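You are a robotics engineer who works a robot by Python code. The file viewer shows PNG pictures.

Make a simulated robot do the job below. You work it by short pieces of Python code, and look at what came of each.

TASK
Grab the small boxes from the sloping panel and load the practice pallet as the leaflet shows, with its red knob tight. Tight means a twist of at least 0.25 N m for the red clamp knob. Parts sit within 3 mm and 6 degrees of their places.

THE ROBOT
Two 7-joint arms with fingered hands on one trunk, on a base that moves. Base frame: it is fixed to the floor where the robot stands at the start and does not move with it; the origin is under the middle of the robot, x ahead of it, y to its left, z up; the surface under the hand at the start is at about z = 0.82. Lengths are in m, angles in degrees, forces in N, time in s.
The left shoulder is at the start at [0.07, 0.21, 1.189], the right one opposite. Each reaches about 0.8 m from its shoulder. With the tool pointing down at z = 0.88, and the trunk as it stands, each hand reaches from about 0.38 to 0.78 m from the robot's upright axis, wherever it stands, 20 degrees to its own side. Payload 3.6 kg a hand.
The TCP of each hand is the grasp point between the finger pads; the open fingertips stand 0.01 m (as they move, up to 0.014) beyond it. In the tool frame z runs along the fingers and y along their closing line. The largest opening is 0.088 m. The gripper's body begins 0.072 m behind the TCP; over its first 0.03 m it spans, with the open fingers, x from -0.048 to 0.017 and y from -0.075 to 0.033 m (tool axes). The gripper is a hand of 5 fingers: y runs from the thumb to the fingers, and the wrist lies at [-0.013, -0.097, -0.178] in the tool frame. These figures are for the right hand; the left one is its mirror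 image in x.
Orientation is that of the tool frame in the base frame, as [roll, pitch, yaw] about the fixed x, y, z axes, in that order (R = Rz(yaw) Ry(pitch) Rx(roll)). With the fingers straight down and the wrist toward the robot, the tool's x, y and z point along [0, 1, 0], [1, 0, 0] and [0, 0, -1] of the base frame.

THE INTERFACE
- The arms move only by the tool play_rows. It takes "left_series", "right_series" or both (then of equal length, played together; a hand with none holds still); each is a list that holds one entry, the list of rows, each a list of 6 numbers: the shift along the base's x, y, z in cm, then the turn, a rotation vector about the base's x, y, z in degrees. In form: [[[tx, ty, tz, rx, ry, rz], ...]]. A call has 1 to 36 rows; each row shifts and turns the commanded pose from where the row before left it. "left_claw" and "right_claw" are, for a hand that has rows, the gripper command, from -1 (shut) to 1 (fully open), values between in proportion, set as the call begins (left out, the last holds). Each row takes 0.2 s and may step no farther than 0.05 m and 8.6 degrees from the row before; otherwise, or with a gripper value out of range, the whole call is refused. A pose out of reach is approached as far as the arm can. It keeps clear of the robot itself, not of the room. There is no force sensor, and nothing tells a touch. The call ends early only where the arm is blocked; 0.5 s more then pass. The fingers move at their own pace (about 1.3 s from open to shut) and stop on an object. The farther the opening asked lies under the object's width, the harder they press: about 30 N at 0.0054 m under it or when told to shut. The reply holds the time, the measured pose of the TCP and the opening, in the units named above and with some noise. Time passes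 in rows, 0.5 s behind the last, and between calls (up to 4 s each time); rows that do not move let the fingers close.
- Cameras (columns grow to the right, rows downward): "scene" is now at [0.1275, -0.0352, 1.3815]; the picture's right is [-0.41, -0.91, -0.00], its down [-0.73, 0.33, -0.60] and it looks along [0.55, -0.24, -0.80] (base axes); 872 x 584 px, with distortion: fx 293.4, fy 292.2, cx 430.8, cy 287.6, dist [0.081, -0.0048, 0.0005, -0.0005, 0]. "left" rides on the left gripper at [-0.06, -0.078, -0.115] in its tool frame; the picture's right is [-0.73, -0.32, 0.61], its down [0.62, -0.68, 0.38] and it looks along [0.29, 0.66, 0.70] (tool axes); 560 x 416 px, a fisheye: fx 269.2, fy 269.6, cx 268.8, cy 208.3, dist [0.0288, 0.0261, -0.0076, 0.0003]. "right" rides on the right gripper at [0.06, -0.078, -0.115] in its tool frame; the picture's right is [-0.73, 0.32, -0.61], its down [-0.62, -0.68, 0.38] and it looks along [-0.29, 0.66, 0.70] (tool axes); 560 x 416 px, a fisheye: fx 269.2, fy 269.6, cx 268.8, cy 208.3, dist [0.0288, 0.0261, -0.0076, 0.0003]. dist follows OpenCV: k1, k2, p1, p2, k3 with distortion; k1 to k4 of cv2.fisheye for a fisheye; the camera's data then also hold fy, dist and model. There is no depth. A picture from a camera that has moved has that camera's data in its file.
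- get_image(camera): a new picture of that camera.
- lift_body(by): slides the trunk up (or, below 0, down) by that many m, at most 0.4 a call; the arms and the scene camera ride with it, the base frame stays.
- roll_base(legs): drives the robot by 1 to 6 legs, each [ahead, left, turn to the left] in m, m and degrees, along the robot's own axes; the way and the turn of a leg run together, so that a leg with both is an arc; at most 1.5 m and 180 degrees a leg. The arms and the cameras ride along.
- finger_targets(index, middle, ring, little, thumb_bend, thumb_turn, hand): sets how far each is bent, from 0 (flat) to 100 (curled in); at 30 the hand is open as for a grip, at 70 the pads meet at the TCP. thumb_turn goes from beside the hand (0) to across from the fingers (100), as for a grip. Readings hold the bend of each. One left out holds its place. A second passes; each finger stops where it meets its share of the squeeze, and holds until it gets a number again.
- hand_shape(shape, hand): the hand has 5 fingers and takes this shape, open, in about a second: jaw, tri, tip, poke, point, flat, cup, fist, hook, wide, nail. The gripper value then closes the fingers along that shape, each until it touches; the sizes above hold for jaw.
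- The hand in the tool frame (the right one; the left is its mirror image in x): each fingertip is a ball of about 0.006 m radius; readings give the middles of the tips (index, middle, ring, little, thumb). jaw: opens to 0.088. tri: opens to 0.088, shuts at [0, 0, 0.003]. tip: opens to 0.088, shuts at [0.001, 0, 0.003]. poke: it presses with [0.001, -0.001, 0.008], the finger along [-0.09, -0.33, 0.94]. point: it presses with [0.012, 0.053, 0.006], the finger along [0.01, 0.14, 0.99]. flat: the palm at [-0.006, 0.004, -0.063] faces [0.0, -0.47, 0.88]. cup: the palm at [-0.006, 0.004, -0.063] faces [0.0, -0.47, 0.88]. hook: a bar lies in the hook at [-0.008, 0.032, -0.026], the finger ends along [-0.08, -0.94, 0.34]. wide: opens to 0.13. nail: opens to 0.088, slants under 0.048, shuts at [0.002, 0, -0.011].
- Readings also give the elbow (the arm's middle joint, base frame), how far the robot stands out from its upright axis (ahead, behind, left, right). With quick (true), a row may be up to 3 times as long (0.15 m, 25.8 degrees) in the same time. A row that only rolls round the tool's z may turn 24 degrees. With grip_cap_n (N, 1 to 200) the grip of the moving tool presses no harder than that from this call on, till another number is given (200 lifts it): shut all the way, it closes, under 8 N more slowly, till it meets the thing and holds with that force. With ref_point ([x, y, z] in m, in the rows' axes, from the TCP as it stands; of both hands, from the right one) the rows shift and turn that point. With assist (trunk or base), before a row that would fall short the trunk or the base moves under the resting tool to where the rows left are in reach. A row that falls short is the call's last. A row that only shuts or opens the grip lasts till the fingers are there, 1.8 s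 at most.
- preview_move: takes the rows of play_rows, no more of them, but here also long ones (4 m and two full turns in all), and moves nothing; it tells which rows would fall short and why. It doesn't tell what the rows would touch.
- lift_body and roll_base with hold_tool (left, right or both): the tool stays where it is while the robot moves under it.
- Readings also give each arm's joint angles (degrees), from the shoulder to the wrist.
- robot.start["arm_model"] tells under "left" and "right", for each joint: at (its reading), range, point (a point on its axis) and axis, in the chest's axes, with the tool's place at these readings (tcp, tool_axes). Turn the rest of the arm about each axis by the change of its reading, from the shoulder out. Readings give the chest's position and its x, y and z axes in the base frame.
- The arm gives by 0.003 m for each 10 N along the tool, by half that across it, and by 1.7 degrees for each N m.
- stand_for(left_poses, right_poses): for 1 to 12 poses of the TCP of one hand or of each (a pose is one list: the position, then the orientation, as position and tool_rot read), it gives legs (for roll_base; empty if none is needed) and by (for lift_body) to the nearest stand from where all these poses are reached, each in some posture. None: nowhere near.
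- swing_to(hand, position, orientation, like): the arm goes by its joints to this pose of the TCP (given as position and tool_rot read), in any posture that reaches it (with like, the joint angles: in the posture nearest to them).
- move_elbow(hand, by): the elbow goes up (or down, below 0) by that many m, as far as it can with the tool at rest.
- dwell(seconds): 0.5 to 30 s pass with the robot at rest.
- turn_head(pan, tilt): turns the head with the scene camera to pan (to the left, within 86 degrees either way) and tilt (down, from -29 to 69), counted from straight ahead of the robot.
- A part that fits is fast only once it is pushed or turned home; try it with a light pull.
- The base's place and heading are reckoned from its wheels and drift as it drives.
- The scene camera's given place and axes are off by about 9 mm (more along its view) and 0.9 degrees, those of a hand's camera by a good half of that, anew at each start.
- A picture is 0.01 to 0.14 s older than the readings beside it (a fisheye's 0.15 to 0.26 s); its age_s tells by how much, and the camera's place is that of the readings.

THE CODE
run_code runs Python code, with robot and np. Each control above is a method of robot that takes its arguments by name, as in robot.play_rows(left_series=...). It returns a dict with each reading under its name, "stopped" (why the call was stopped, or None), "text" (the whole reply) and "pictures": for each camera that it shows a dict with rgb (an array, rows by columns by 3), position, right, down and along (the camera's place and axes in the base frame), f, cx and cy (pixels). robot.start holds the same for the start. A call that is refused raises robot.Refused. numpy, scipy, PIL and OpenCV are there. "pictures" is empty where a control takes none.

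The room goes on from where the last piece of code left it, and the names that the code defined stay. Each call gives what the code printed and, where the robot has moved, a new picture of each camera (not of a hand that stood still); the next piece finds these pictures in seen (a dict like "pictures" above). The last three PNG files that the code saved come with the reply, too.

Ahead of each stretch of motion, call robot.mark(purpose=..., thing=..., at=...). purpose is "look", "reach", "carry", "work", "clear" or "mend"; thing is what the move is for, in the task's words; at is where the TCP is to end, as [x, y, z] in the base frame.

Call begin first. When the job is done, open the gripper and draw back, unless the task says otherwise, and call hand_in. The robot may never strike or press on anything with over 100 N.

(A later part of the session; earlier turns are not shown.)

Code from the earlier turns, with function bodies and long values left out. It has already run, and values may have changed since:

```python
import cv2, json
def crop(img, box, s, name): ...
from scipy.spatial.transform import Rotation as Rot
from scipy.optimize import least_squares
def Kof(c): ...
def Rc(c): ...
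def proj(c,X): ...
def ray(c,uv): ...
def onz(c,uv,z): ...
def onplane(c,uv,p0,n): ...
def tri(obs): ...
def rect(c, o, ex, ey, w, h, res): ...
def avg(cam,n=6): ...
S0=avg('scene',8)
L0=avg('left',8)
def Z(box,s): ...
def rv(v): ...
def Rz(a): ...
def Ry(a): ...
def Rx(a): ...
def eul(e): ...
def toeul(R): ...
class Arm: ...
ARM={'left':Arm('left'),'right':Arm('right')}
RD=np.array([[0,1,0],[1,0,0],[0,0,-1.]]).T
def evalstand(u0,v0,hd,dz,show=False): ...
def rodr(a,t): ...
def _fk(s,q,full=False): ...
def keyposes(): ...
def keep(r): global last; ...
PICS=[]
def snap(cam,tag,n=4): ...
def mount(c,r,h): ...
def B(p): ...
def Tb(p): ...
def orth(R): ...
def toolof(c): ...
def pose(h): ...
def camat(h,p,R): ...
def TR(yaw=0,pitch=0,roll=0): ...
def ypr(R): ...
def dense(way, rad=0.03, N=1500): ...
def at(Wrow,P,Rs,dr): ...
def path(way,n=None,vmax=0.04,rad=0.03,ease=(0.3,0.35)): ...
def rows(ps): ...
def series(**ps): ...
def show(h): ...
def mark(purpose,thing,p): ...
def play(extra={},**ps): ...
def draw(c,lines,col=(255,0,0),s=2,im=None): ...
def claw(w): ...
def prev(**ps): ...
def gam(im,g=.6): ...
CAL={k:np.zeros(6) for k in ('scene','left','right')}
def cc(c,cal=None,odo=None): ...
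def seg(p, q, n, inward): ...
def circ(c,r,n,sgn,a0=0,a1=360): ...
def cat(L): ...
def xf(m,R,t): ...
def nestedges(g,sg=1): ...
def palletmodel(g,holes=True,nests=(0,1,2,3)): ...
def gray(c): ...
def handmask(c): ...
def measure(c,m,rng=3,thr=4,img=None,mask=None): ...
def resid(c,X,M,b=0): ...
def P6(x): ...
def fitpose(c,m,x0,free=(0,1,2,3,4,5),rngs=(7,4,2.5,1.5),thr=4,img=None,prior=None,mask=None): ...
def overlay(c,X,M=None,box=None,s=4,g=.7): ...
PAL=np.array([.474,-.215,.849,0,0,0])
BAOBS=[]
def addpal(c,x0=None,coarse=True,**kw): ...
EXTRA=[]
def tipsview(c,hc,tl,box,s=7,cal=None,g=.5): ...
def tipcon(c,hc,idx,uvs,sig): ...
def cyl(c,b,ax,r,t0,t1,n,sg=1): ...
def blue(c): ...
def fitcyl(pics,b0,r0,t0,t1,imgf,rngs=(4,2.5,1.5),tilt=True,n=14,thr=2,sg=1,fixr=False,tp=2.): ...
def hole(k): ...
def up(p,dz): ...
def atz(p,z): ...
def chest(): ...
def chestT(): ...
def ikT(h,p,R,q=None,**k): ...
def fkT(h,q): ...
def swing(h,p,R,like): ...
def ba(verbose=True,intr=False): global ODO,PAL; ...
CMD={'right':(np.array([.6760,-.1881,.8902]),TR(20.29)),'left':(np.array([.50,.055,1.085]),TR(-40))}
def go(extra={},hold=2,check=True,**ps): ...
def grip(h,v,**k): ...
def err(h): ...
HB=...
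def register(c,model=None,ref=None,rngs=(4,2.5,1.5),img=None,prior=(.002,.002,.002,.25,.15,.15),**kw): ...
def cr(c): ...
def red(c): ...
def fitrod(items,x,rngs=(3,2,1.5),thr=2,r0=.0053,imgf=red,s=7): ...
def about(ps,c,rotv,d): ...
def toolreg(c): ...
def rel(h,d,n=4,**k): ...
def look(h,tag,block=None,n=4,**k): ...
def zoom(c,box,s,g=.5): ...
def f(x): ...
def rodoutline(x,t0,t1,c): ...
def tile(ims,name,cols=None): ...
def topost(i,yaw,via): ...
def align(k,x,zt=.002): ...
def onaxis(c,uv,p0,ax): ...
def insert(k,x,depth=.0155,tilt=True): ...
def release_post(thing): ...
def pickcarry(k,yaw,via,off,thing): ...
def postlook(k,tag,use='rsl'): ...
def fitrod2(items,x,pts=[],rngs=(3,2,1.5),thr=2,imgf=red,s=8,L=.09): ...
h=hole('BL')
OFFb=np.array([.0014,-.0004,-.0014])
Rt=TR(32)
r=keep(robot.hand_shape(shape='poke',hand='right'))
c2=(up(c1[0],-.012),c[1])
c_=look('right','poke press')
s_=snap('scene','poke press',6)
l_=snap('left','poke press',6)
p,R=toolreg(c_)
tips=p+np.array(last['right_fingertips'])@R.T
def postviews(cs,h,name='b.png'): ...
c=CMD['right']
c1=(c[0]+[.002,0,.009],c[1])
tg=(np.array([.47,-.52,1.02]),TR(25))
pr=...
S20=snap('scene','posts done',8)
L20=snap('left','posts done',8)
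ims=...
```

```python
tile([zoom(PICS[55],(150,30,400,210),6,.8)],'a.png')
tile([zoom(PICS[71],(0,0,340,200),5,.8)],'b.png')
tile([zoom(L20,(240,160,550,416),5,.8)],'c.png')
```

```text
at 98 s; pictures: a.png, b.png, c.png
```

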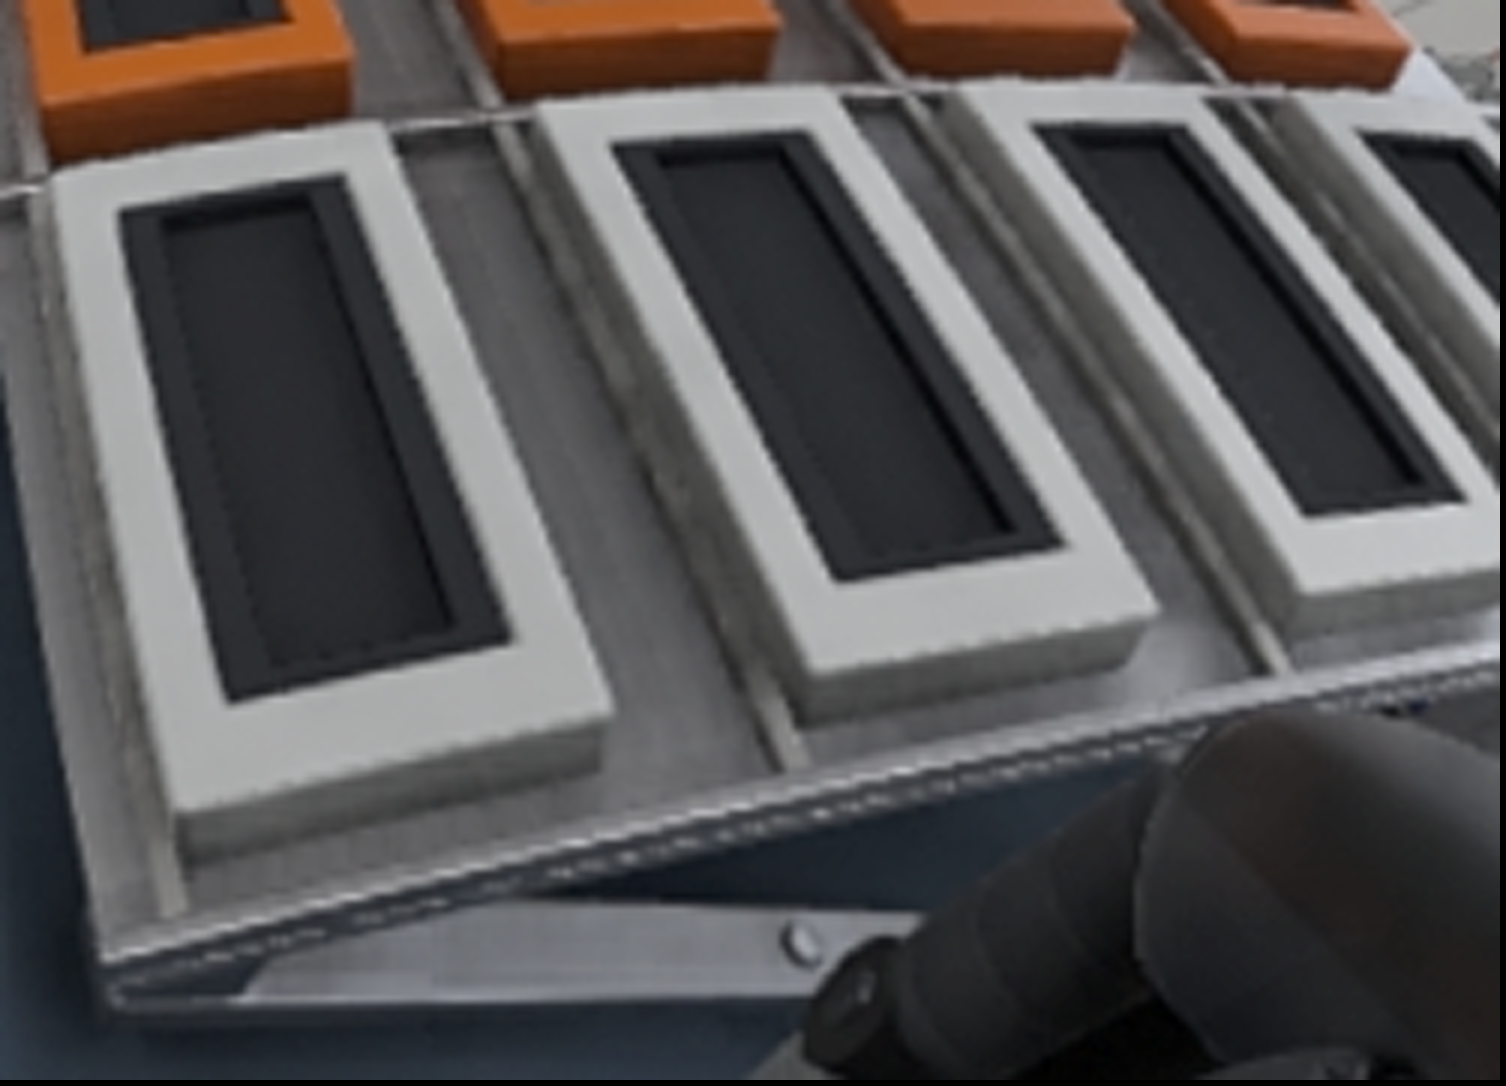

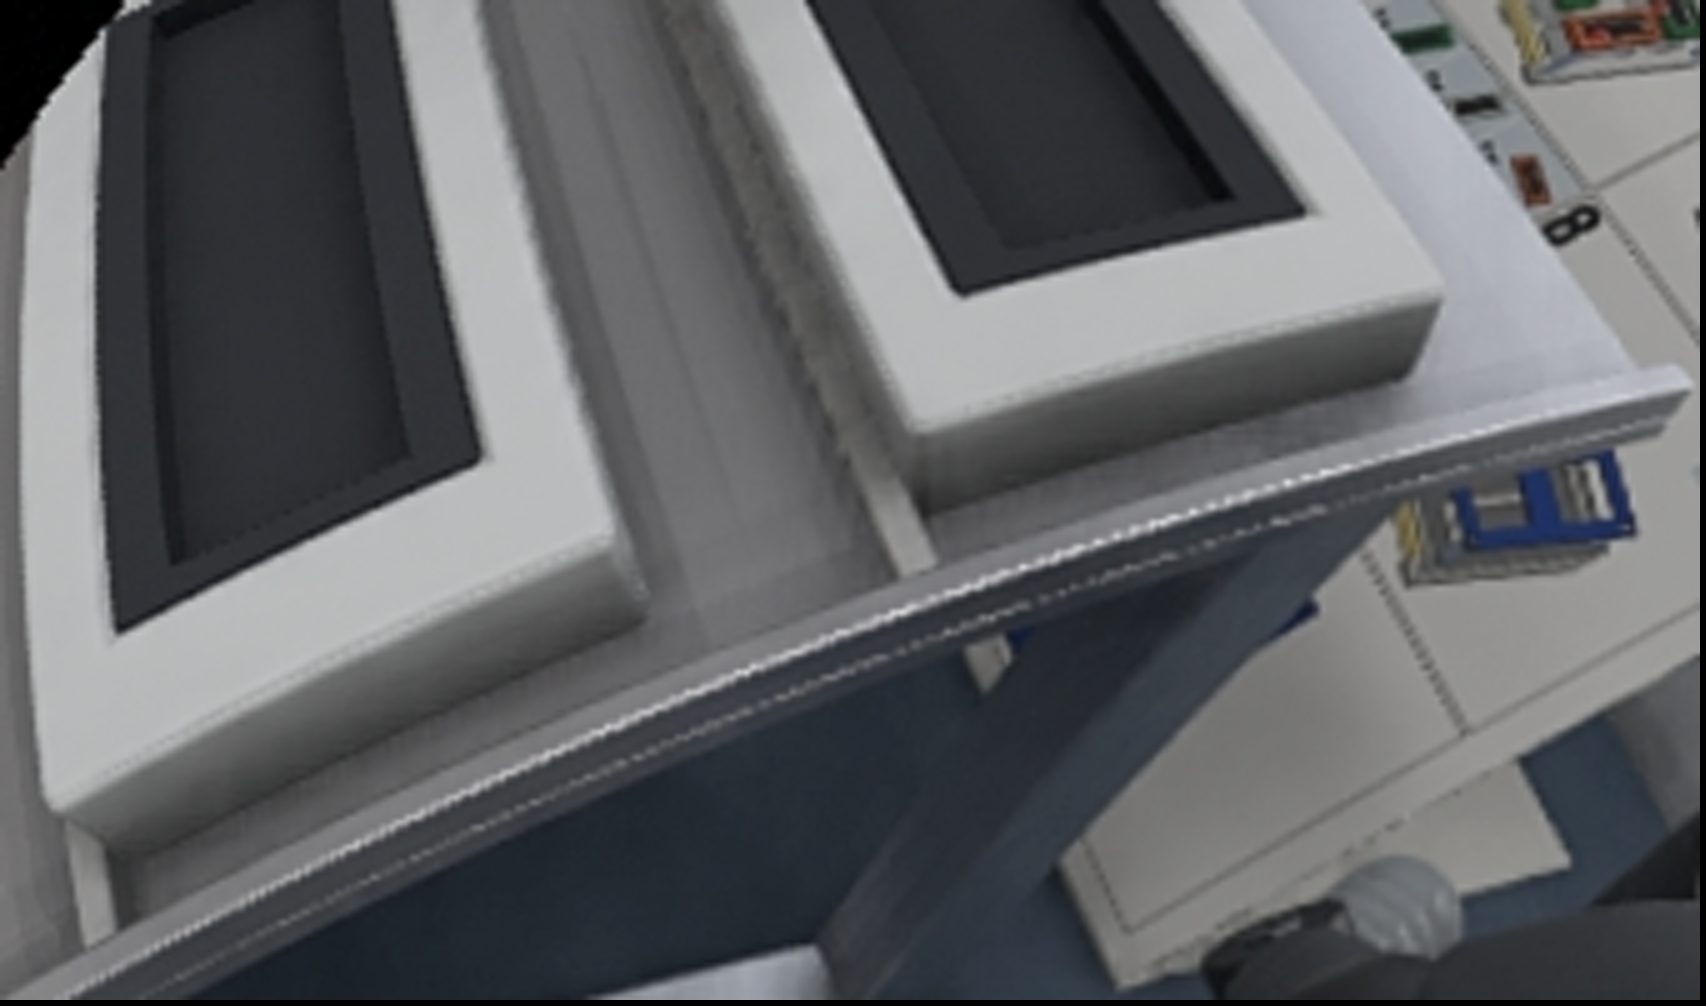

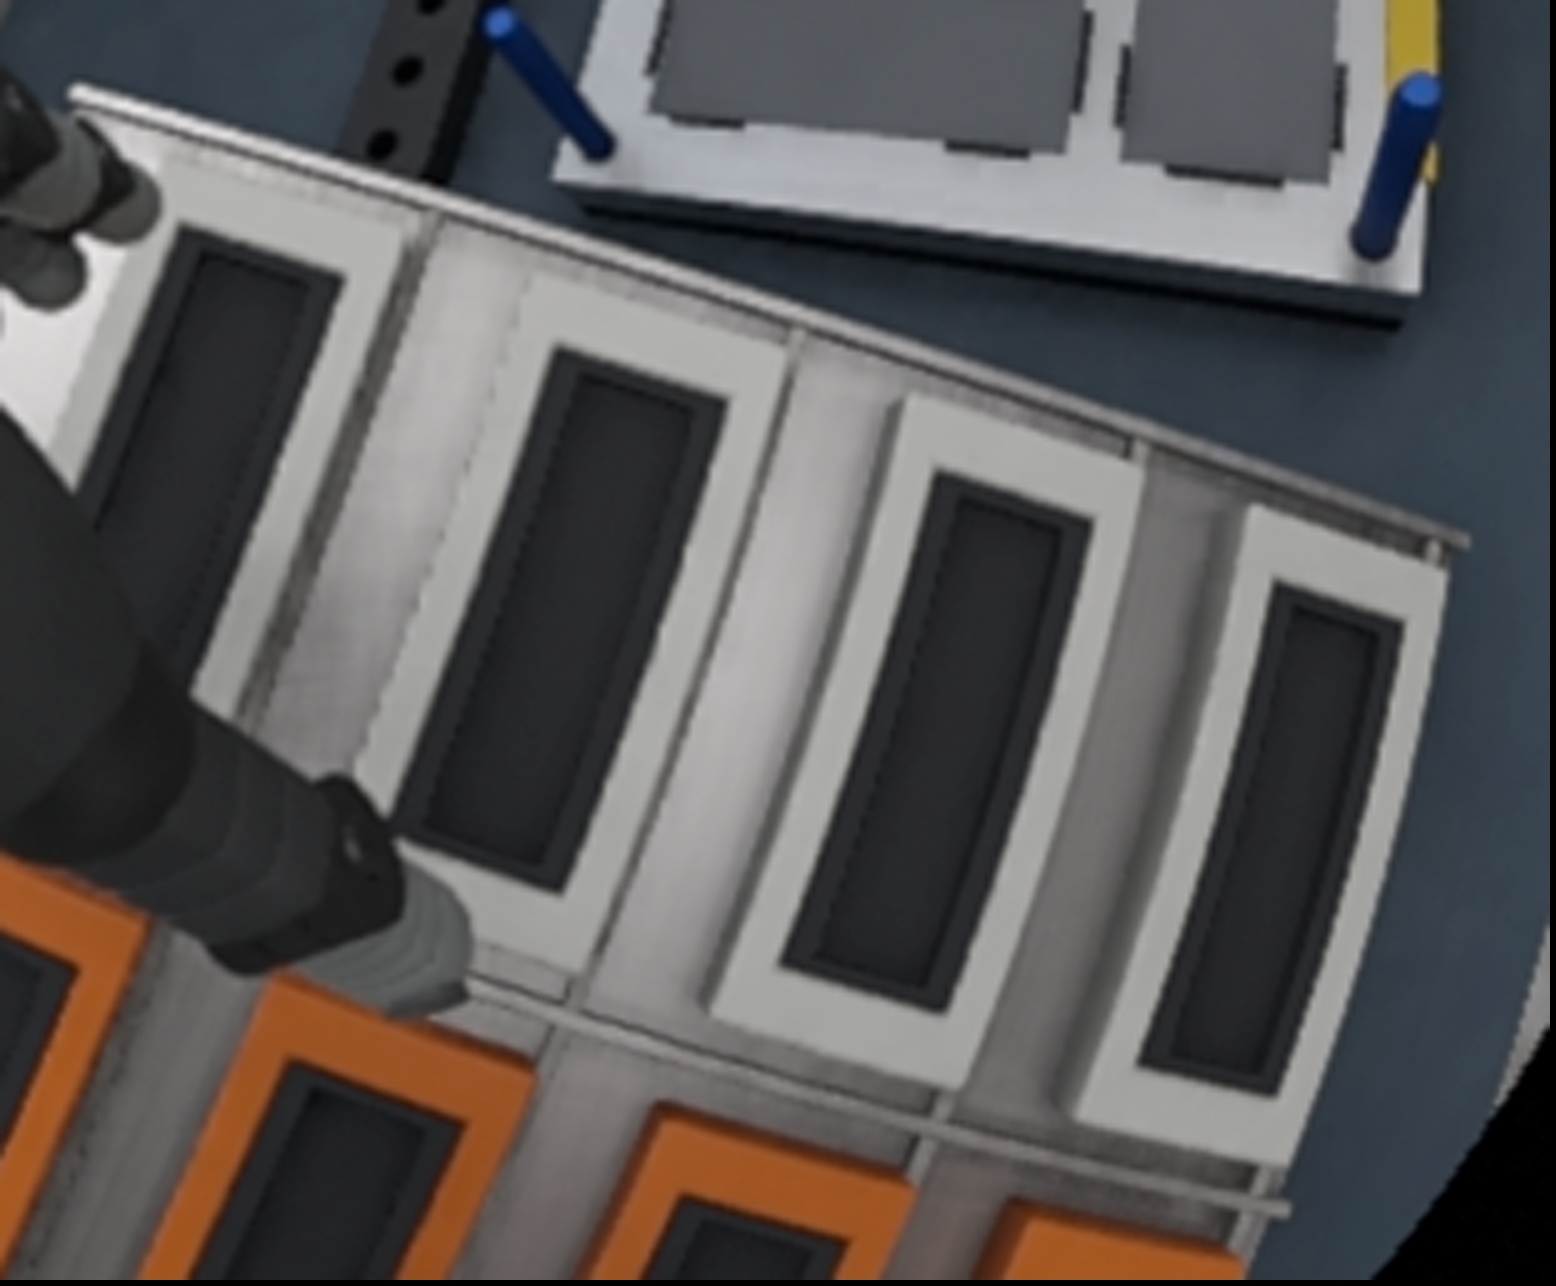

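```python
A=cr(PICS[55]); Bc=cr(L20); za=Z((150,30),6); zb=Z((240,160),5)
W3={}
for k,a,b in (('FR',(174,813),(1450,572)),('BR',(612,713),(1252,505)),('BL',(384,123),(1076,1115)),('FL',(53,177),(1288,1166)),('kFR',(226,703),(1405,623)),('kBR',(514,641),(1276,581)),('kBL',(347,175),(1138,1064)),('kFL',(119,212),(1278,1096))):
    W3[k],e=tri([(A,za(*a)),(Bc,zb(*b))]); print(k,W3[k],np.round(e,1))
ex=(W3['BR']-W3['FR']+W3['BL']-W3['FL'])/2; ey=(W3['BL']-W3['BR']+W3['FL']-W3['FR'])/2
print('W',np.linalg.norm(ex),'L',np.linalg.norm(ey),'slope',np.degrees(np.arcsin(ex[2]/np.linalg.norm(ex))),'yaw',np.degrees(np.arctan2(-ey[0],ey[1])))
n=np.cross(ex,ey); n/=np.linalg.norm(n); cen=np.mean([W3[k] for k in ('FR','BR','BL','FL')],0); Rb=np.c_[ex/np.linalg.norm(ex),ey/np.linalg.norm(ey),n]
for k in W3: print(k,((W3[k]-cen)@Rb*1e3).round(1))
print('height',onaxis(A,za(605,772),W3['BR'],n),onaxis(A,za(186,868),W3['FR'],n),cen)
```

```text
FR [ 0.3426 -0.017   0.8747] [0.4 0.3]
BR [ 0.3902 -0.017   0.8994] [0. 0.]
BL [0.3911 0.107  0.9004] [0.1 0.1]
FL [0.3437 0.1078 0.8746] [0.4 0.4]
kFR [ 0.351  -0.0036  0.8786] [0.1 0.1]
kBR [ 0.3823 -0.0037  0.8958] [0.4 0.3]
kBL [0.3831 0.0943 0.8961] [0.4 0.4]
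kFL [0.3515 0.0944 0.8792] [0.3 0.2]
W 0.053816765109313595 L 0.12441901609698643 slope 27.99099639756403 yaw -0.43266563832575233
FR [-26.9 -62.5   0.3]
BR [ 26.7 -62.   -0.3]
BL [27.1 62.   0.3]
FL [-26.9  62.4  -0.3]
kFR [-17.7 -49.   -0.2]
kBR [ 18.  -48.7   0.3]
kBL [18.1 49.3  0.2]
kFL [-17.7  49.1   0.1]
height (np.float64(-0.012850459907714983), np.float64(0.0005798535643617288)) (np.float64(-0.012948284936965962), np.float64(9.07778055543924e-05)) [0.3669 0.0452 0.8873]
at 98 s; pictures: none, as the robot has not moved
```

```python
BX=dict(w=.054,l=.1245,h=.0135,kw=.0358,kl=.098)
def rectm(w,l,z,sg,n=(14,6),m=.003):
    L=[]
    for s in (1,-1):
        L+=[seg([s*w/2,-l/2+m,z],[s*w/2,l/2-m,z],n[0],[s*sg,0,0]),seg([-w/2+m,s*l/2,z],[w/2-m,s*l/2,z],n[1],[0,s*sg,0])]
    return cat(L)
def boxm(): return rectm(BX['kw'],BX['kl'],0,1)
def vmaxch(c):
    if 'vm' not in c: c['vm']=c['rgb'].max(2).astype(np.float32)
    return c['vm']
def fitmulti(cs,m,x0,free=(0,1,2,3,4,5),rngs=(5,3,2,1.5),thr=4,imgf=vmaxch,prior=None,wts=None):
    x=np.array(x0,float); free=list(free); sc=np.array([.001]*3+[.3]*3)[free]; ds=[cr(c) for c in cs]; wts=wts or [1]*len(cs)
    for rg in rngs:
        Ms=[measure(d,xf(m,*P6(x)),rg,thr,imgf(c),mask=handmask(c)) for c,d in zip(cs,ds)]
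        def f(z):
            y=x.copy(); y[free]+=z[:len(free)]*sc; R,t=P6(y); X=m[0]@R.T+t
            e=np.concatenate([resid(d,X,M,b)*w for d,M,b,w in zip(ds,Ms,z[len(free):],wts)]+[z[len(free):]*2])
            return e if prior is None else np.r_[e,0.3*((y-x0)/np.array(prior))[free]]
        s=least_squares(f,np.zeros(len(free)+len(cs)),loss='cauchy',f_scale=max(.25,rg/5)); x[free]+=s.x[:len(free)]*sc
    n=sum(M['ok'].sum() for M in Ms); mad=1.48*np.median(np.abs(s.fun[:n])) if n else 9
    sd=np.sqrt(np.diag(np.linalg.pinv(s.jac.T@s.jac)))[:len(free)]*sc*mad
    return x,Ms,mad,sd
L20['block']=HB['left']; 
for i in (55,71,62,43): PICS[i]['block']=HB['right']
SL=28.; BOX={}
es=np.array([np.cos(np.radians(SL)),0,np.sin(np.radians(SL))]); en=np.array([-es[2],0,es[0]])
ims=[]
for ci,col in enumerate('wog'):
    for r in range(4):   # r=0 bottom row
        x0=np.r_[cen+es*.078*r+Rz(-.35)@np.array([0,.1445*ci,0]),-.35,-SL,0]
        cs=[S20,L20,PICS[55],PICS[43],S0,L0] if False else [S20,L20,PICS[55],PICS[43]]
        x,Ms,mad,sd=fitmulti(cs,boxm(),x0,rngs=(4,3,2,1.5),prior=[.002,.003,.002,.5,.3,.3])
        BOX[col,r]=x; print(col,r,x.round(4),'n-height',round(float((x[:3]-cen)@en*1e3),1),'s',round(float((x[:3]-cen)@es*1e3),1),[int(M['ok'].sum()) for M in Ms],round(mad,2))
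def boxlines(x):
    R,t=P6(x); w,l,h=BX['w']/2,BX['l']/2,BX['h']; L=[]
    for z in (0,-h): L.append(np.array([[w,l,z],[w,-l,z],[-w,-l,z],[-w,l,z],[w,l,z]])@R.T+t)
    return L
def drawT(c,lines,box,s,g=.7,col=(255,0,0),im=None):
    if im is None: im=zoom(c,box,s,g)
    for l in lines:
        pts=np.vstack([np.linspace(a,b,10) for a,b in zip(l[:-1],l[1:])]); uv=np.clip((proj(cr(c),pts)-box[:2]+.5)*s-.5,-4000,4000)
        cv2.polylines(im,[np.round(uv*16).astype(np.int32)],False,col,1,cv2.LINE_AA,4)
    return im
tile([drawT(PICS[71],boxlines(BOX['w',2])+boxlines(BOX['w',3]),(0,0,340,200),5)],'a.png')
tile([drawT(S20,sum([boxlines(x)[:1] for x in BOX.values()],[]),(45,195,345,390),5)],'b.png')
```

```text
w 0 [  0.3671   0.0455   0.887   -0.2933 -29.0334   0.2054] n-height -0.4 s 0.0 [40, 40, 40, 40] 0.19
w 1 [  0.4376   0.0453   0.9245  -0.2304 -28.2313   0.2353] n-height -0.3 s 80.0 [40, 40, 40, 40] 0.19
w 2 [  0.5079   0.0448   0.9624  -0.1525 -27.9491   0.2474] n-height 0.1 s 159.7 [40, 36, 40, 40] 0.19
w 3 [  0.5776   0.0442   1.0002  -0.1086 -27.9795   0.1644] n-height 0.8 s 239.1 [40, 21, 40, 40] 0.17
o 0 [  0.367    0.1907   0.8884  -0.2064 -28.0371   0.7415] n-height 1.0 s 0.7 [40, 0, 29, 25] 0.13
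o 1 [  0.4378   0.1912   0.9251  -0.4073 -28.1031   0.0532] n-height 0.1 s 80.4 [40, 9, 25, 22] 0.12
o 2 [  0.508    0.1905   0.9628  -0.1905 -28.1238   0.14  ] n-height 0.4 s 160.1 [40, 17, 25, 23] 0.18
o 3 [  0.5778   0.1897   1.0005  -0.1016 -28.0498   0.168 ] n-height 0.9 s 239.4 [36, 29, 27, 27] 0.13
g 0 [  0.3681   0.337    0.8883  -0.3571 -27.9763   0.0389] n-height 0.4 s 1.6 [40, 0, 0, 0] 0.13
g 1 [  0.4374   0.3354   0.9266   0.1783 -27.9798   0.0466] n-height 1.7 s 80.7 [40, 0, 0, 0] 0.11
g 2 [  0.5069   0.3342   0.9645  -0.235  -28.0309   0.0008] n-height 2.4 s 159.9 [40, 0, 0, 0] 0.07
g 3 [  0.5764   0.333    1.0024  -0.4744 -28.0165   0.0178] n-height 3.3 s 239.1 [40, 0, 0, 0] 0.08
at 98 s; pictures: a.png, b.png
```

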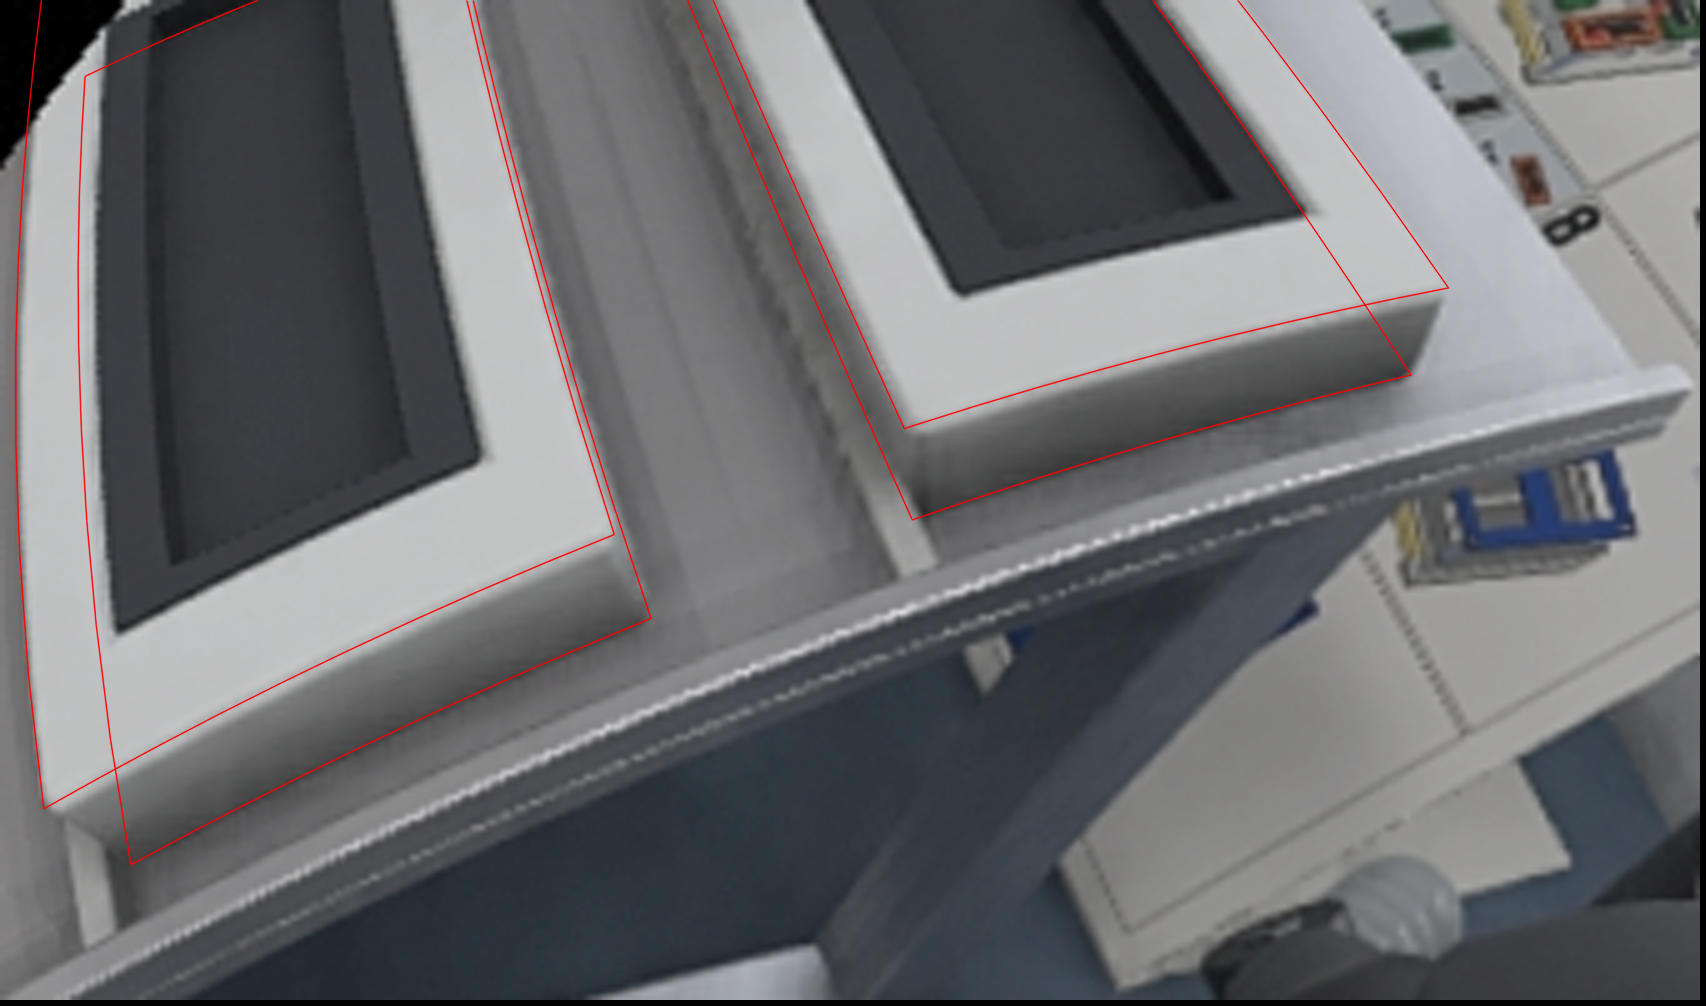

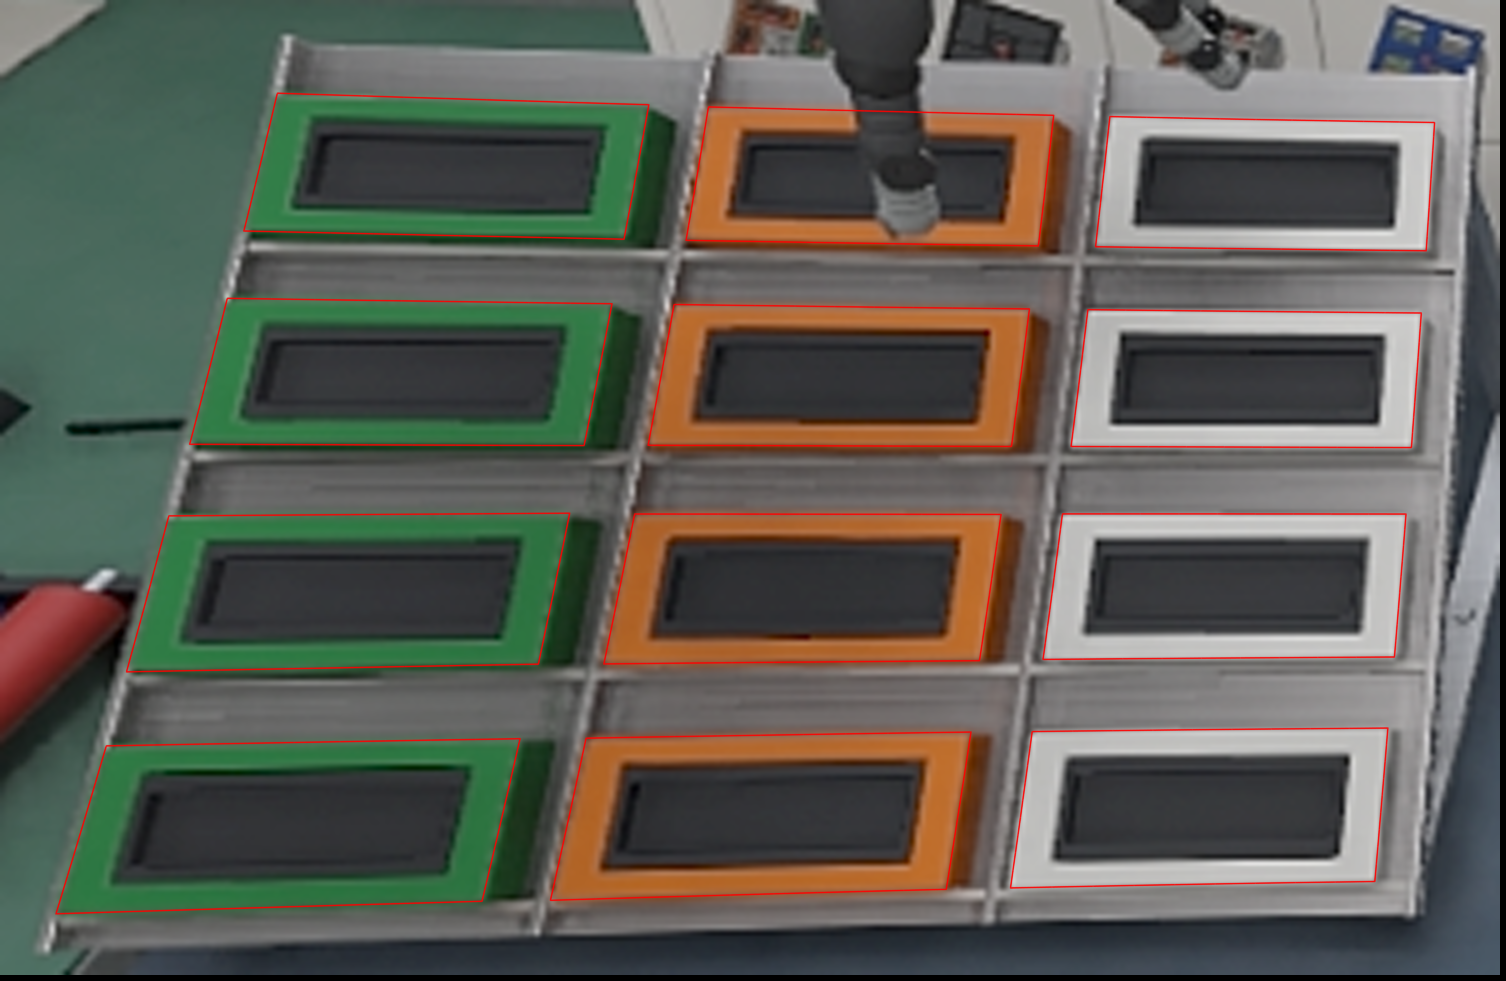

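```python
_ba_src=True
for o in BAOBS:
    if 'jit' not in o[0]: o[0]['jit']=1.5 if o[0]['cam']=='scene' else 3.5
BAOBS[:]=[o for o in BAOBS if o[0]['id'] not in (9,14)]
for i in (20,43,57,62,79,78,64):
    c=PICS[i]; c['jit']=3.5; addpal(c)
oldPAL=PAL.copy(); ba()
for f in EXTRA: print(f(CAL).round(1))
```

```text
pallet in 20 right post1 mouth [ 0.476  -0.214   0.8522 -0.2519 -0.065   0.117 ] 105 0.108
pallet in 43 right post2 mouth [ 0.4771 -0.213   0.8513 -0.3585  0.0171 -0.0425] 98 0.119
pallet in 57 right post3 mouth [ 0.4779 -0.2101  0.8497 -0.418  -0.0067 -0.0994] 94 0.123
pallet in 62 right post4 mouth [ 0.4776 -0.2127  0.8506 -0.1137 -0.2268  0.2041] 58 0.096
pallet in 79 right posts done [ 0.4791 -0.2111  0.8499 -0.3308 -0.2543 -0.1033] 184 0.146
pallet in 78 left posts done [ 0.4771 -0.2113  0.85   -0.2759 -0.0471  0.1821] 229 0.118
pallet in 64 left post4 mouth [ 0.4767 -0.2112  0.8515 -0.2881 -0.0089  0.0786] 209 0.106
scene rot deg [0.15 0.01 0.2 ] mm [2.67 1.72 6.76] sd mm [0.45 0.43 0.34]
left rot deg [-0.35  0.26  0.18] mm [-5.15 -1.1   1.59] sd mm [0.49 0.45 0.63]
right rot deg [-0.27  0.   -0.54] mm [-0.16 -0.08  0.91] sd mm [0.31 0.32 0.56]
PAL [ 0.4779 -0.2124  0.8505 -0.1889  0.0022  0.0089] sd mm [0.4  0.29 0.55] {'a': 124.63, 'o': 99.72, 'w': 56.63, 'l': 128.49, 'hs': 111.8, 'hr': 6.33} odo [ 0.      0.0011 -0.0024]
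[(0, 's', 0.12, 0.1), (2, 'r', 0.08, 0.3), (3, 's', 0.12, 0.2), (4, 'l', 0.09, 0.2), (5, 'r', 0.09, 0.8), (6, 's', 0.12, 0.2), (8, 'r', 0.09, 0.4), (10, 'r', 0.08, 0.6), (15, 'r', 0.2, 0.9), (16, 'l', 0.13, 0.9), (18, 'r', 0.12, 0.3), (19, 'l', 0.13, 0.6), (17, 's', 0.14, 0.1), (20, 'r', 0.18, 1.3), (43, 'r', 0.13, 0.6), (57, 'r', 0.09, 1.4), (62, 'r', 0.13, 0.8), (79, 'r', 0.17, 1.0), (78, 'l', 0.13, 0.8), (64, 'l', 0.11, 0.5)]
[-0.4  0.2 -0.7 -0.5]
[-0.1  0.1 -0.3 -0.5 -0.1 -0.2]
[ 0.4 -0.6 -0.1 -0.2  0.6 -0.1]
[-0.5  0.8 -0.5 -0.2]
[-1.1  0.1 -0.8 -0.7 -0.4 -0.2]
at 98 s; pictures: none, as the robot has not moved
```

```python
BX['h']=.0138
def gridbox(col,r):
    ci='wog'.index(col); p=np.array([.3677,.0455,.8866])+Rz(-.2)@(es*.0798*r+[0,.1453*ci,0]); return np.r_[p,-.2,-28.1,0]
NEST={False:dict(L=(.0355,.0714,-90),B=(.0714,-.0355,0),R=(-.0355,-.0714,-90),F=(-.0714,.0355,0)),
      True:dict(B=(.0714,.0355,0),R=(.0355,-.0714,-90),F=(-.0714,-.0355,0),L=(-.0355,.0714,-90))}
def nestpose(k,mir,base):
    a,b,y=NEST[mir][k]; return np.r_[Rz(base[3])@np.array([a,b,BX['h']])+base[:3],base[3]+y,0,0]   # pose of the box's top face
GRASP=np.array([0,.003,-.0013])
def tcp_for(x,dn=0): R,t=P6(x); return (t+R@(GRASP+[0,0,dn]),R@RD)
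ONPANEL={(c,r) for c in 'wog' for r in range(4)}
def sdbox(P,R,t,half):
    q=np.abs((P-t)@R)-half; return np.linalg.norm(np.maximum(q,0),axis=1)+np.minimum(q.max(1),0)
def sdcap(P,a,b,r):
    d=b-a; s=np.clip((P-a)@d/(d@d),0,1); return np.linalg.norm(P-a-s[:,None]*d,axis=1)-r
def handpts(h,w=.07):
    m=1 if h=='right' else -1; S=[]
    for x in (.005,-.009,-.023):
        S+=[(x,w/2+.006,.002,.0065),(x,w/2+.012,-.02,.008),(x,w/2+.008,-.045,.009)]
    S+=[(-.036,w/2+.004,-.016,.006),(-.038,w/2+.006,-.04,.008),(0,-w/2-.008,0,.008),(0,-w/2-.012,-.025,.01),(0,-.05,-.055,.013),(0,-.045,-.085,.018)]
    for x in (.002,-.015,-.033): S+=[(x,.018,-.08,.016),(x,-.01,-.09,.018),(x*.8,-.04,-.11,.022)]
    S+=[(-.013,-.061,-.13,.035),(-.013,-.097,-.178,.045),(.066,-.088,-.125,.024),(.04,-.085,-.14,.015)]
    S=np.array(S); S[:,0]*=m; return S
def clearance(h,ps,carry=None,skip=(),w=.07,arm=True):
    S=handpts(h,w); out={}; q=np.array(last[h+'_joint angles'],float); Rp,tp=P6(gridbox('o',0))
    for i,(p,R) in enumerate(ps):
        P=p+S[:,:3]@R.T; r=S[:,3]; nm=['hand']*len(P)
        if carry is not None: P=np.vstack([P,p+carry@R.T]); r=np.r_[r,np.zeros(len(carry))]; nm+=['load']*len(carry)
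        if arm:
            q,e,m=ikT(h,p,R,q,it=15,center=.05); Ps=fkT(h,q)[2]; A=np.linspace(Ps[5],Ps[3],6); P=np.vstack([P,A]); r=np.r_[r,np.linspace(.04,.06,6)]; nm+=['arm']*6
        D={'panel':sdbox(P,Rp,tp+Rp@np.array([.1225,0,-.0155]),np.array([.163,.221,.006])),'stud':sdcap(P,PAL[:3],up(PAL[:3],.084),.004),
           'leaflet':sdbox(P,Ry(-60),np.array([.74,.181,.955]),np.array([.157,.21,.003]))}
        for k in ('FL','FR','BL','BR'): D['post'+k]=sdcap(P,hole(k),up(hole(k),.07),.0057)
        for b in ONPANEL-set(skip):
            Rb_,tb=P6(gridbox(*b)); d=sdbox(P,Rb_,tb-Rb_[:,2]*.007,np.array([.027,.0623,.007])); D['boxes']=np.minimum(D.get('boxes',9),d)
        for k,d in D.items():
            d=d-r
            for part in set(nm):
                v=d[[n==part for n in nm]].min()
                if v<out.get((part,k),(9,))[0]: out[part,k]=(v,i)
    print('  clear mm:',', '.join(f'{a}-{b} {v*1e3:.0f}@{i}' for (a,b),(v,i) in sorted(out.items(),key=lambda kv:kv[1][0]) if v<.03),'n',len(ps)-1); return out
BOXPTS=np.array([[x-.003,y,z] for x in np.linspace(-.0623,.0623,11) for y in (-.027,0,.027) for z in (-.0013,.0125)])
def carrypath(g,tgt,col,r):
    """g: grasp pose; tgt: pose just over the nest"""
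    n=-g[1][:,2]; z=max(.975,g[0][2]+.045); p1=g[0]+n*.03
    Rm=lambda f:rv(f*Rot.from_matrix(tgt[1]@g[1].T).as_rotvec())@g[1]
    way=[g,(p1,g[1],.015)]
    m=np.array([min(p1[0]-.015,.5*(p1[0]+tgt[0][0])),max(-.06,min(p1[1]-.05,.0)),z+.005])
    if col!='w': way.append((np.array([p1[0]-.02,p1[1]-.06,max(z-.015,p1[2]+.02)]),Rm(.1),.05))
    way+=[(m,Rm(.45),.08),(atz(tgt[0],.972),tgt[1],.03),tgt]
    return path(way,vmax=.042,ease=(.25,.3))
def reachpath(c,pre,hi=None):
    """c: pose after letting go over the pallet; pre: pose in front of the next box"""
    n=-pre[1][:,2]; p1=pre[0]+n*.035; z=max(.975,p1[2]+.01)
    Rm=lambda f:rv(f*Rot.from_matrix(pre[1]@c[1].T).as_rotvec())@c[1]
    m=np.array([min(p1[0]+.02,.5*(p1[0]+c[0][0])),min(-.04,.5*(p1[1]+c[0][1])+.03),z])
    return path([c,(atz(c[0],.965),c[1],.03),(m,Rm(.5),.08),(p1,pre[1],.04),pre],vmax=.042,ease=(.25,.3))
LAY=[[('R','o',0),('F','g',0),('L','w',0),('B','g',1)],[('B','o',1),('L','o',2),('F','w',1),('R','g',2)],[('R','w',2),('F','o',3),('L','g',3),('B','w',3)]]
def thin(ps,k=2): return ps[::k]+([ps[-1]] if (len(ps)-1)%k else [])
for k,col,r in LAY[0]:
    g=tcp_for(gridbox(col,r)); tg=tcp_for(nestpose(k,False,PAL),.008); ps=carrypath(g,tg,col,r)
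    print(k,col,r); clearance('left',ps[2:]+[tcp_for(nestpose(k,False,PAL))],BOXPTS,skip=[(col,r)],w=.054)
    prev(left=[CMD['left'],tcp_for(gridbox(col,r),.08)]+thin(ps)+[tcp_for(nestpose(k,False,PAL))])
```

```text
R o 0
  clear mm: load-postFR 14@16, load-panel 19@0, hand-boxes 22@0, load-boxes 22@0, hand-stud 22@18, hand-panel 23@0, load-stud 25@13 n 20
preview: every row is in reach
F g 0
  clear mm: load-postFL 14@16, load-panel 19@0, hand-boxes 22@0, load-boxes 22@0, hand-panel 23@0 n 20
preview: left hand would fall short: row 7, 8, 9, 10, 11, 12, 13 (row 7: joint 3, 4 at its end (1 is at the shoulder); short by 0.076 m and 2.0 degrees; another posture of the arm reaches the last pose; with assist the robot looks for a place from which the rows are in reach)
L w 0
  clear mm: load-postBL 14@14, load-panel 20@0, hand-boxes 21@18, hand-panel 21@18, load-boxes 24@0, arm-boxes 26@18 n 18
preview: left hand would fall short: row 1, 2, 4, 5, 6 (row 1: joint 4 at its end (1 is at the shoulder); short by 0.063 m and 14.0 degrees; another posture of the arm reaches the last pose; with assist the robot looks for a place from which the rows are in reach)
B g 1
  clear mm: load-postBR 14@18, load-panel 17@0, hand-boxes 19@0, hand-panel 21@0, load-boxes 21@0, load-stud 22@14, hand-stud 22@22 n 22
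preview: left hand would fall short: row 2, 4 (row 2: joint 3, 5 at its end (1 is at the shoulder); short by 0.022 m and 0.0 degrees; another posture of the arm reaches the last pose; with assist the robot looks for a place from which the rows are in reach)
at 98 s; pictures: scene
```

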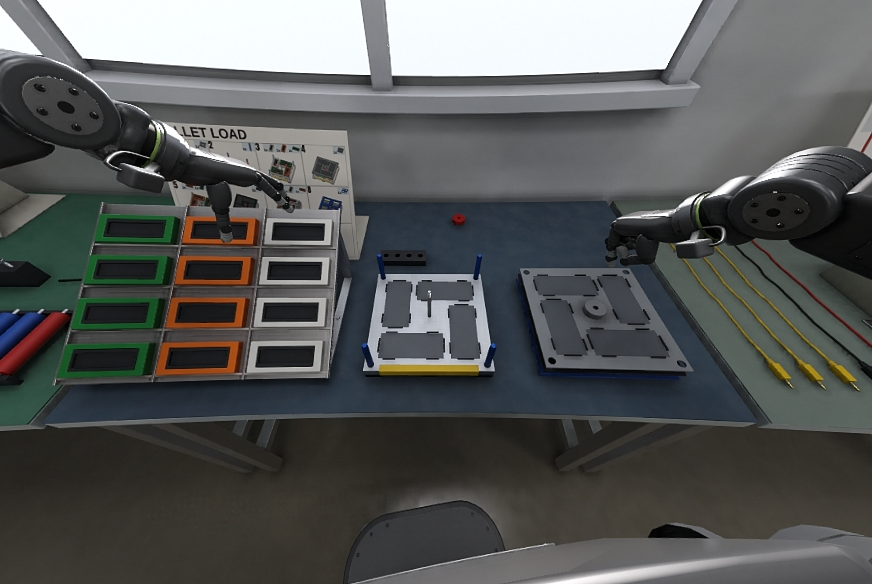

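```python
def swivel(h,p,R,dz=0,shift=(0,0),q=None):
    """walk the elbow round; returns (joint angles, margin, elbow) rows"""
    pc,Rch=chestT(); pc=pc+[shift[0],shift[1],dz]; A=ARM[h]; pp=Rch.T@(np.array(p)-pc); RR=Rch.T@R; rng=A.rng.copy()
    A.rng=np.array([[-400,400]]*3+[[1,175]]+[[-400,400]]*3,float)
    q,e,_=A.ik(pp,RR,[40,30,-50,90,40,-50,30],it=40,center=0); out=[]
    if e<1e-3:
        for sg in (1,-1):
            qq=q.copy(); nprev=None
            for k in range(32):
                p_,R_,Ps,As=A.fk(qq,True); J=np.vstack([np.cross(As,p_-Ps).T,As.T]); n=np.linalg.svd(J)[2][-1]
                n=n*sg*np.sign(n[0]) if nprev is None else n*np.sign(n@nprev); nprev=n
                out.append(np.r_[qq,np.min(np.minimum(qq-rng[:,0],rng[:,1]-qq)),Rch@Ps[3]+pc])
                qq,e,_=A.ik(pp,RR,qq+8*n,it=2,center=0)
    A.rng=rng; return np.array(out)
KP={}
for col,r in (('w',0),('o',0),('g',0),('w',1),('w',3),('g',3)):
    KP[f'{col}{r}']=tcp_for(gridbox(col,r)); 
    if r<2: KP[f'{col}{r}+']=tcp_for(gridbox(col,r),.04)
for mir in (False,True):
    for k in 'LBRF':
        g=tcp_for(nestpose(k,mir,PAL)); KP[k+'m'*mir]=g
        if k=='F': KP[k+'m'*mir+'+']=(atz(g[0],.97),g[1])
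for dz in (0,.04,.08,.12):
    s=''
    for k,(p,R) in KP.items():
        o=swivel('left',p,R,dz)
        if len(o)==0: s+=f' {k}:far'; continue
        o=o[(o[:,1]<90)]; g=o[o[:,7]>1.5]
        s+=f' {k}:{o[:,7].max():.0f}'+(f'[{g[:,0].min():.0f},{g[:,0].max():.0f}]' if len(g) else '')
    print(dz,s)
```

```text
Traceback (most recent call last):
  File "code69", line 30, in <module>
    s+=f' {k}:{o[:,7].max():.0f}'+(f'[{g[:,0].min():.0f},{g[:,0].max():.0f}]' if len(g) else '')
               ~~~~~~~~~~^^
ValueError: zero-size array to reduction operation maximum which has no identity
at 98 s; pictures: none, as the robot has not moved
```

```python
def survey(dz,shift=(0,0)):
    s=''
    for k,(p,R) in KP.items():
        o=swivel('left',p,R,dz,shift)
        if len(o)==0: s+=f' {k}:far'; continue
        q=o[:,:7].copy(); fl=q[:,1]>90
        q[fl,0]+=180; q[fl,1]=180-q[fl,1]; q[fl,2]-=180
        fl=q[:,5]>0; q[fl,4]+=180; q[fl,5]*=-1; q[fl,6]+=180
        q=(q+180)%360-180; rng=ARM['left'].rng; m=np.minimum(q-rng[:,0],rng[:,1]-q).min(1); g=q[m>1.5]
        s+=f' {k}:{m.max():.0f}'+(f'[{g[:,0].min():.0f},{g[:,0].max():.0f}]' if len(g) else '')
    print(dz,shift,s)
for dz in (0,.04,.08,.12): survey(dz)
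```

```text
0 (0, 0)  w0:8[-22,91] w0+:-0 o0:22[-63,5] o0+:15[-61,-42] g0:17[-62,108] g0+:39[-64,167] w1:14[-4,105] w1+:7[-3,111] w3:37[28,116] g3:59[41,109] L:30[54,92] B:21[34,103] R:31[47,99] F:16[81,113] F+:21[98,139] Lm:38[46,101] Bm:28[27,104] Rm:20[52,89] Fm:17[85,114] Fm+:21[102,138]
0.04 (0, 0)  w0:14[-24,87] w0+:6[-26,87] o0:28[-31,93] o0+:20[-62,167] g0:48[-31,80] g0+:42[-63,7] w1:19[-7,98] w1+:12[-8,103] w3:38[24,110] g3:58[39,102] L:32[50,87] B:21[32,94] R:30[39,92] F:16[-4,104] F+:18[93,130] Lm:39[41,94] Bm:29[25,99] Rm:17[48,83] Fm:15[0,107] Fm+:19[97,132]
0.08 (0, 0)  w0:21[-25,78] w0+:12[-28,83] o0:34[-26,83] o0+:26[-38,91] g0:49[-21,45] g0+:44[-46,9] w1:25[-10,90] w1+:17[-11,95] w3:39[20,103] g3:54[37,96] L:31[46,81] B:20[31,88] R:28[33,86] F:15[-6,95] F+:17[84,121] Lm:40[36,89] Bm:30[24,91] Rm:11[51,74] Fm:16[-2,98] Fm+:17[88,122]
0.12 (0, 0)  w0:29[-24,74] w0+:20[-29,75] o0:42[-23,76] o0+:33[-31,80] g0:52[-14,53] g0+:47[-26,25] w1:32[-11,85] w1+:23[-13,87] w3:41[18,99] g3:46[38,87] L:29[44,73] B:17[31,79] R:25[27,79] F:17[-8,86] F+:15[75,111] Lm:41[31,82] Bm:29[24,82] Rm:far Fm:16[-4,88] Fm+:17[79,112]
at 98 s; pictures: none, as the robot has not moved
```

```python
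mark('reach','orange box (trunk up for the bottom row)',tcp_for(gridbox('o',0))[0])
r=keep(robot.lift_body(by=0.08,hold_tool='both')); print(r['stopped'],r['chest position']); err('left'); err('right')
def fullway(start,items,mir,base):
    way=[start]
    for k,col,r in items:
        g=tcp_for(gridbox(col,r)); tg=tcp_for(nestpose(k,mir,base),.008)
        way+=[tcp_for(gridbox(col,r),.065)] if len(way)==1 else thin(reachpath(way[-1],tcp_for(gridbox(col,r),.03)),4)[1:]
        way+=thin(carrypath(g,tg,col,r),4)
    return way
for i in range(4):
    w=fullway(CMD['left'],LAY[0][i:i+2],False,PAL); print(LAY[0][i:i+2],len(w)); prev(left=w)
```

```text
None [-0.0846, -0.2017, 1.2674]
left at [0.5005 0.054  1.0825] [-39.7  -0.2  -0.2] meas-cmd mm [ 0.5 -1.  -2.5] deg [-0.25  0.01  0.28] w 0.0877 q [106, 55, -112, 99, 103, -43, -9] t 100.2
right at [ 0.4719 -0.5203  1.0199] [25.  -0.  -0.2] meas-cmd mm [ 1.9 -0.3 -0.1] deg [-0.14 -0.08  0.01] w 0.0 q [101, 91, -114, 119, 73, -43, 17] t 100.2
[('R', 'o', 0), ('F', 'g', 0)] 22
preview: left hand would fall short: row 19 (row 19: joint 4, 6 at its end (1 is at the shoulder); short by 0.145 m and 11.0 degrees; another posture of the arm reaches the last pose; with assist the robot looks for a place from which the rows are in reach)
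[('F', 'g', 0), ('L', 'w', 0)] 18
preview: left hand would fall short: row 5, 6, 7, 8, 9, 10, 11, 12, 13, 14, 15, 16, 17 (row 5: joint 2, 4, 5 at its end (1 is at the shoulder); short by 0.07 m and 3.0 degrees; another posture of the arm reaches the last pose; with assist the robot looks for a place from which the rows are in reach)
[('L', 'w', 0), ('B', 'g', 1)] 21
preview: every row is in reach
[('B', 'g', 1)] 9
preview: every row is in reach
at 100 s; pictures: scene
```

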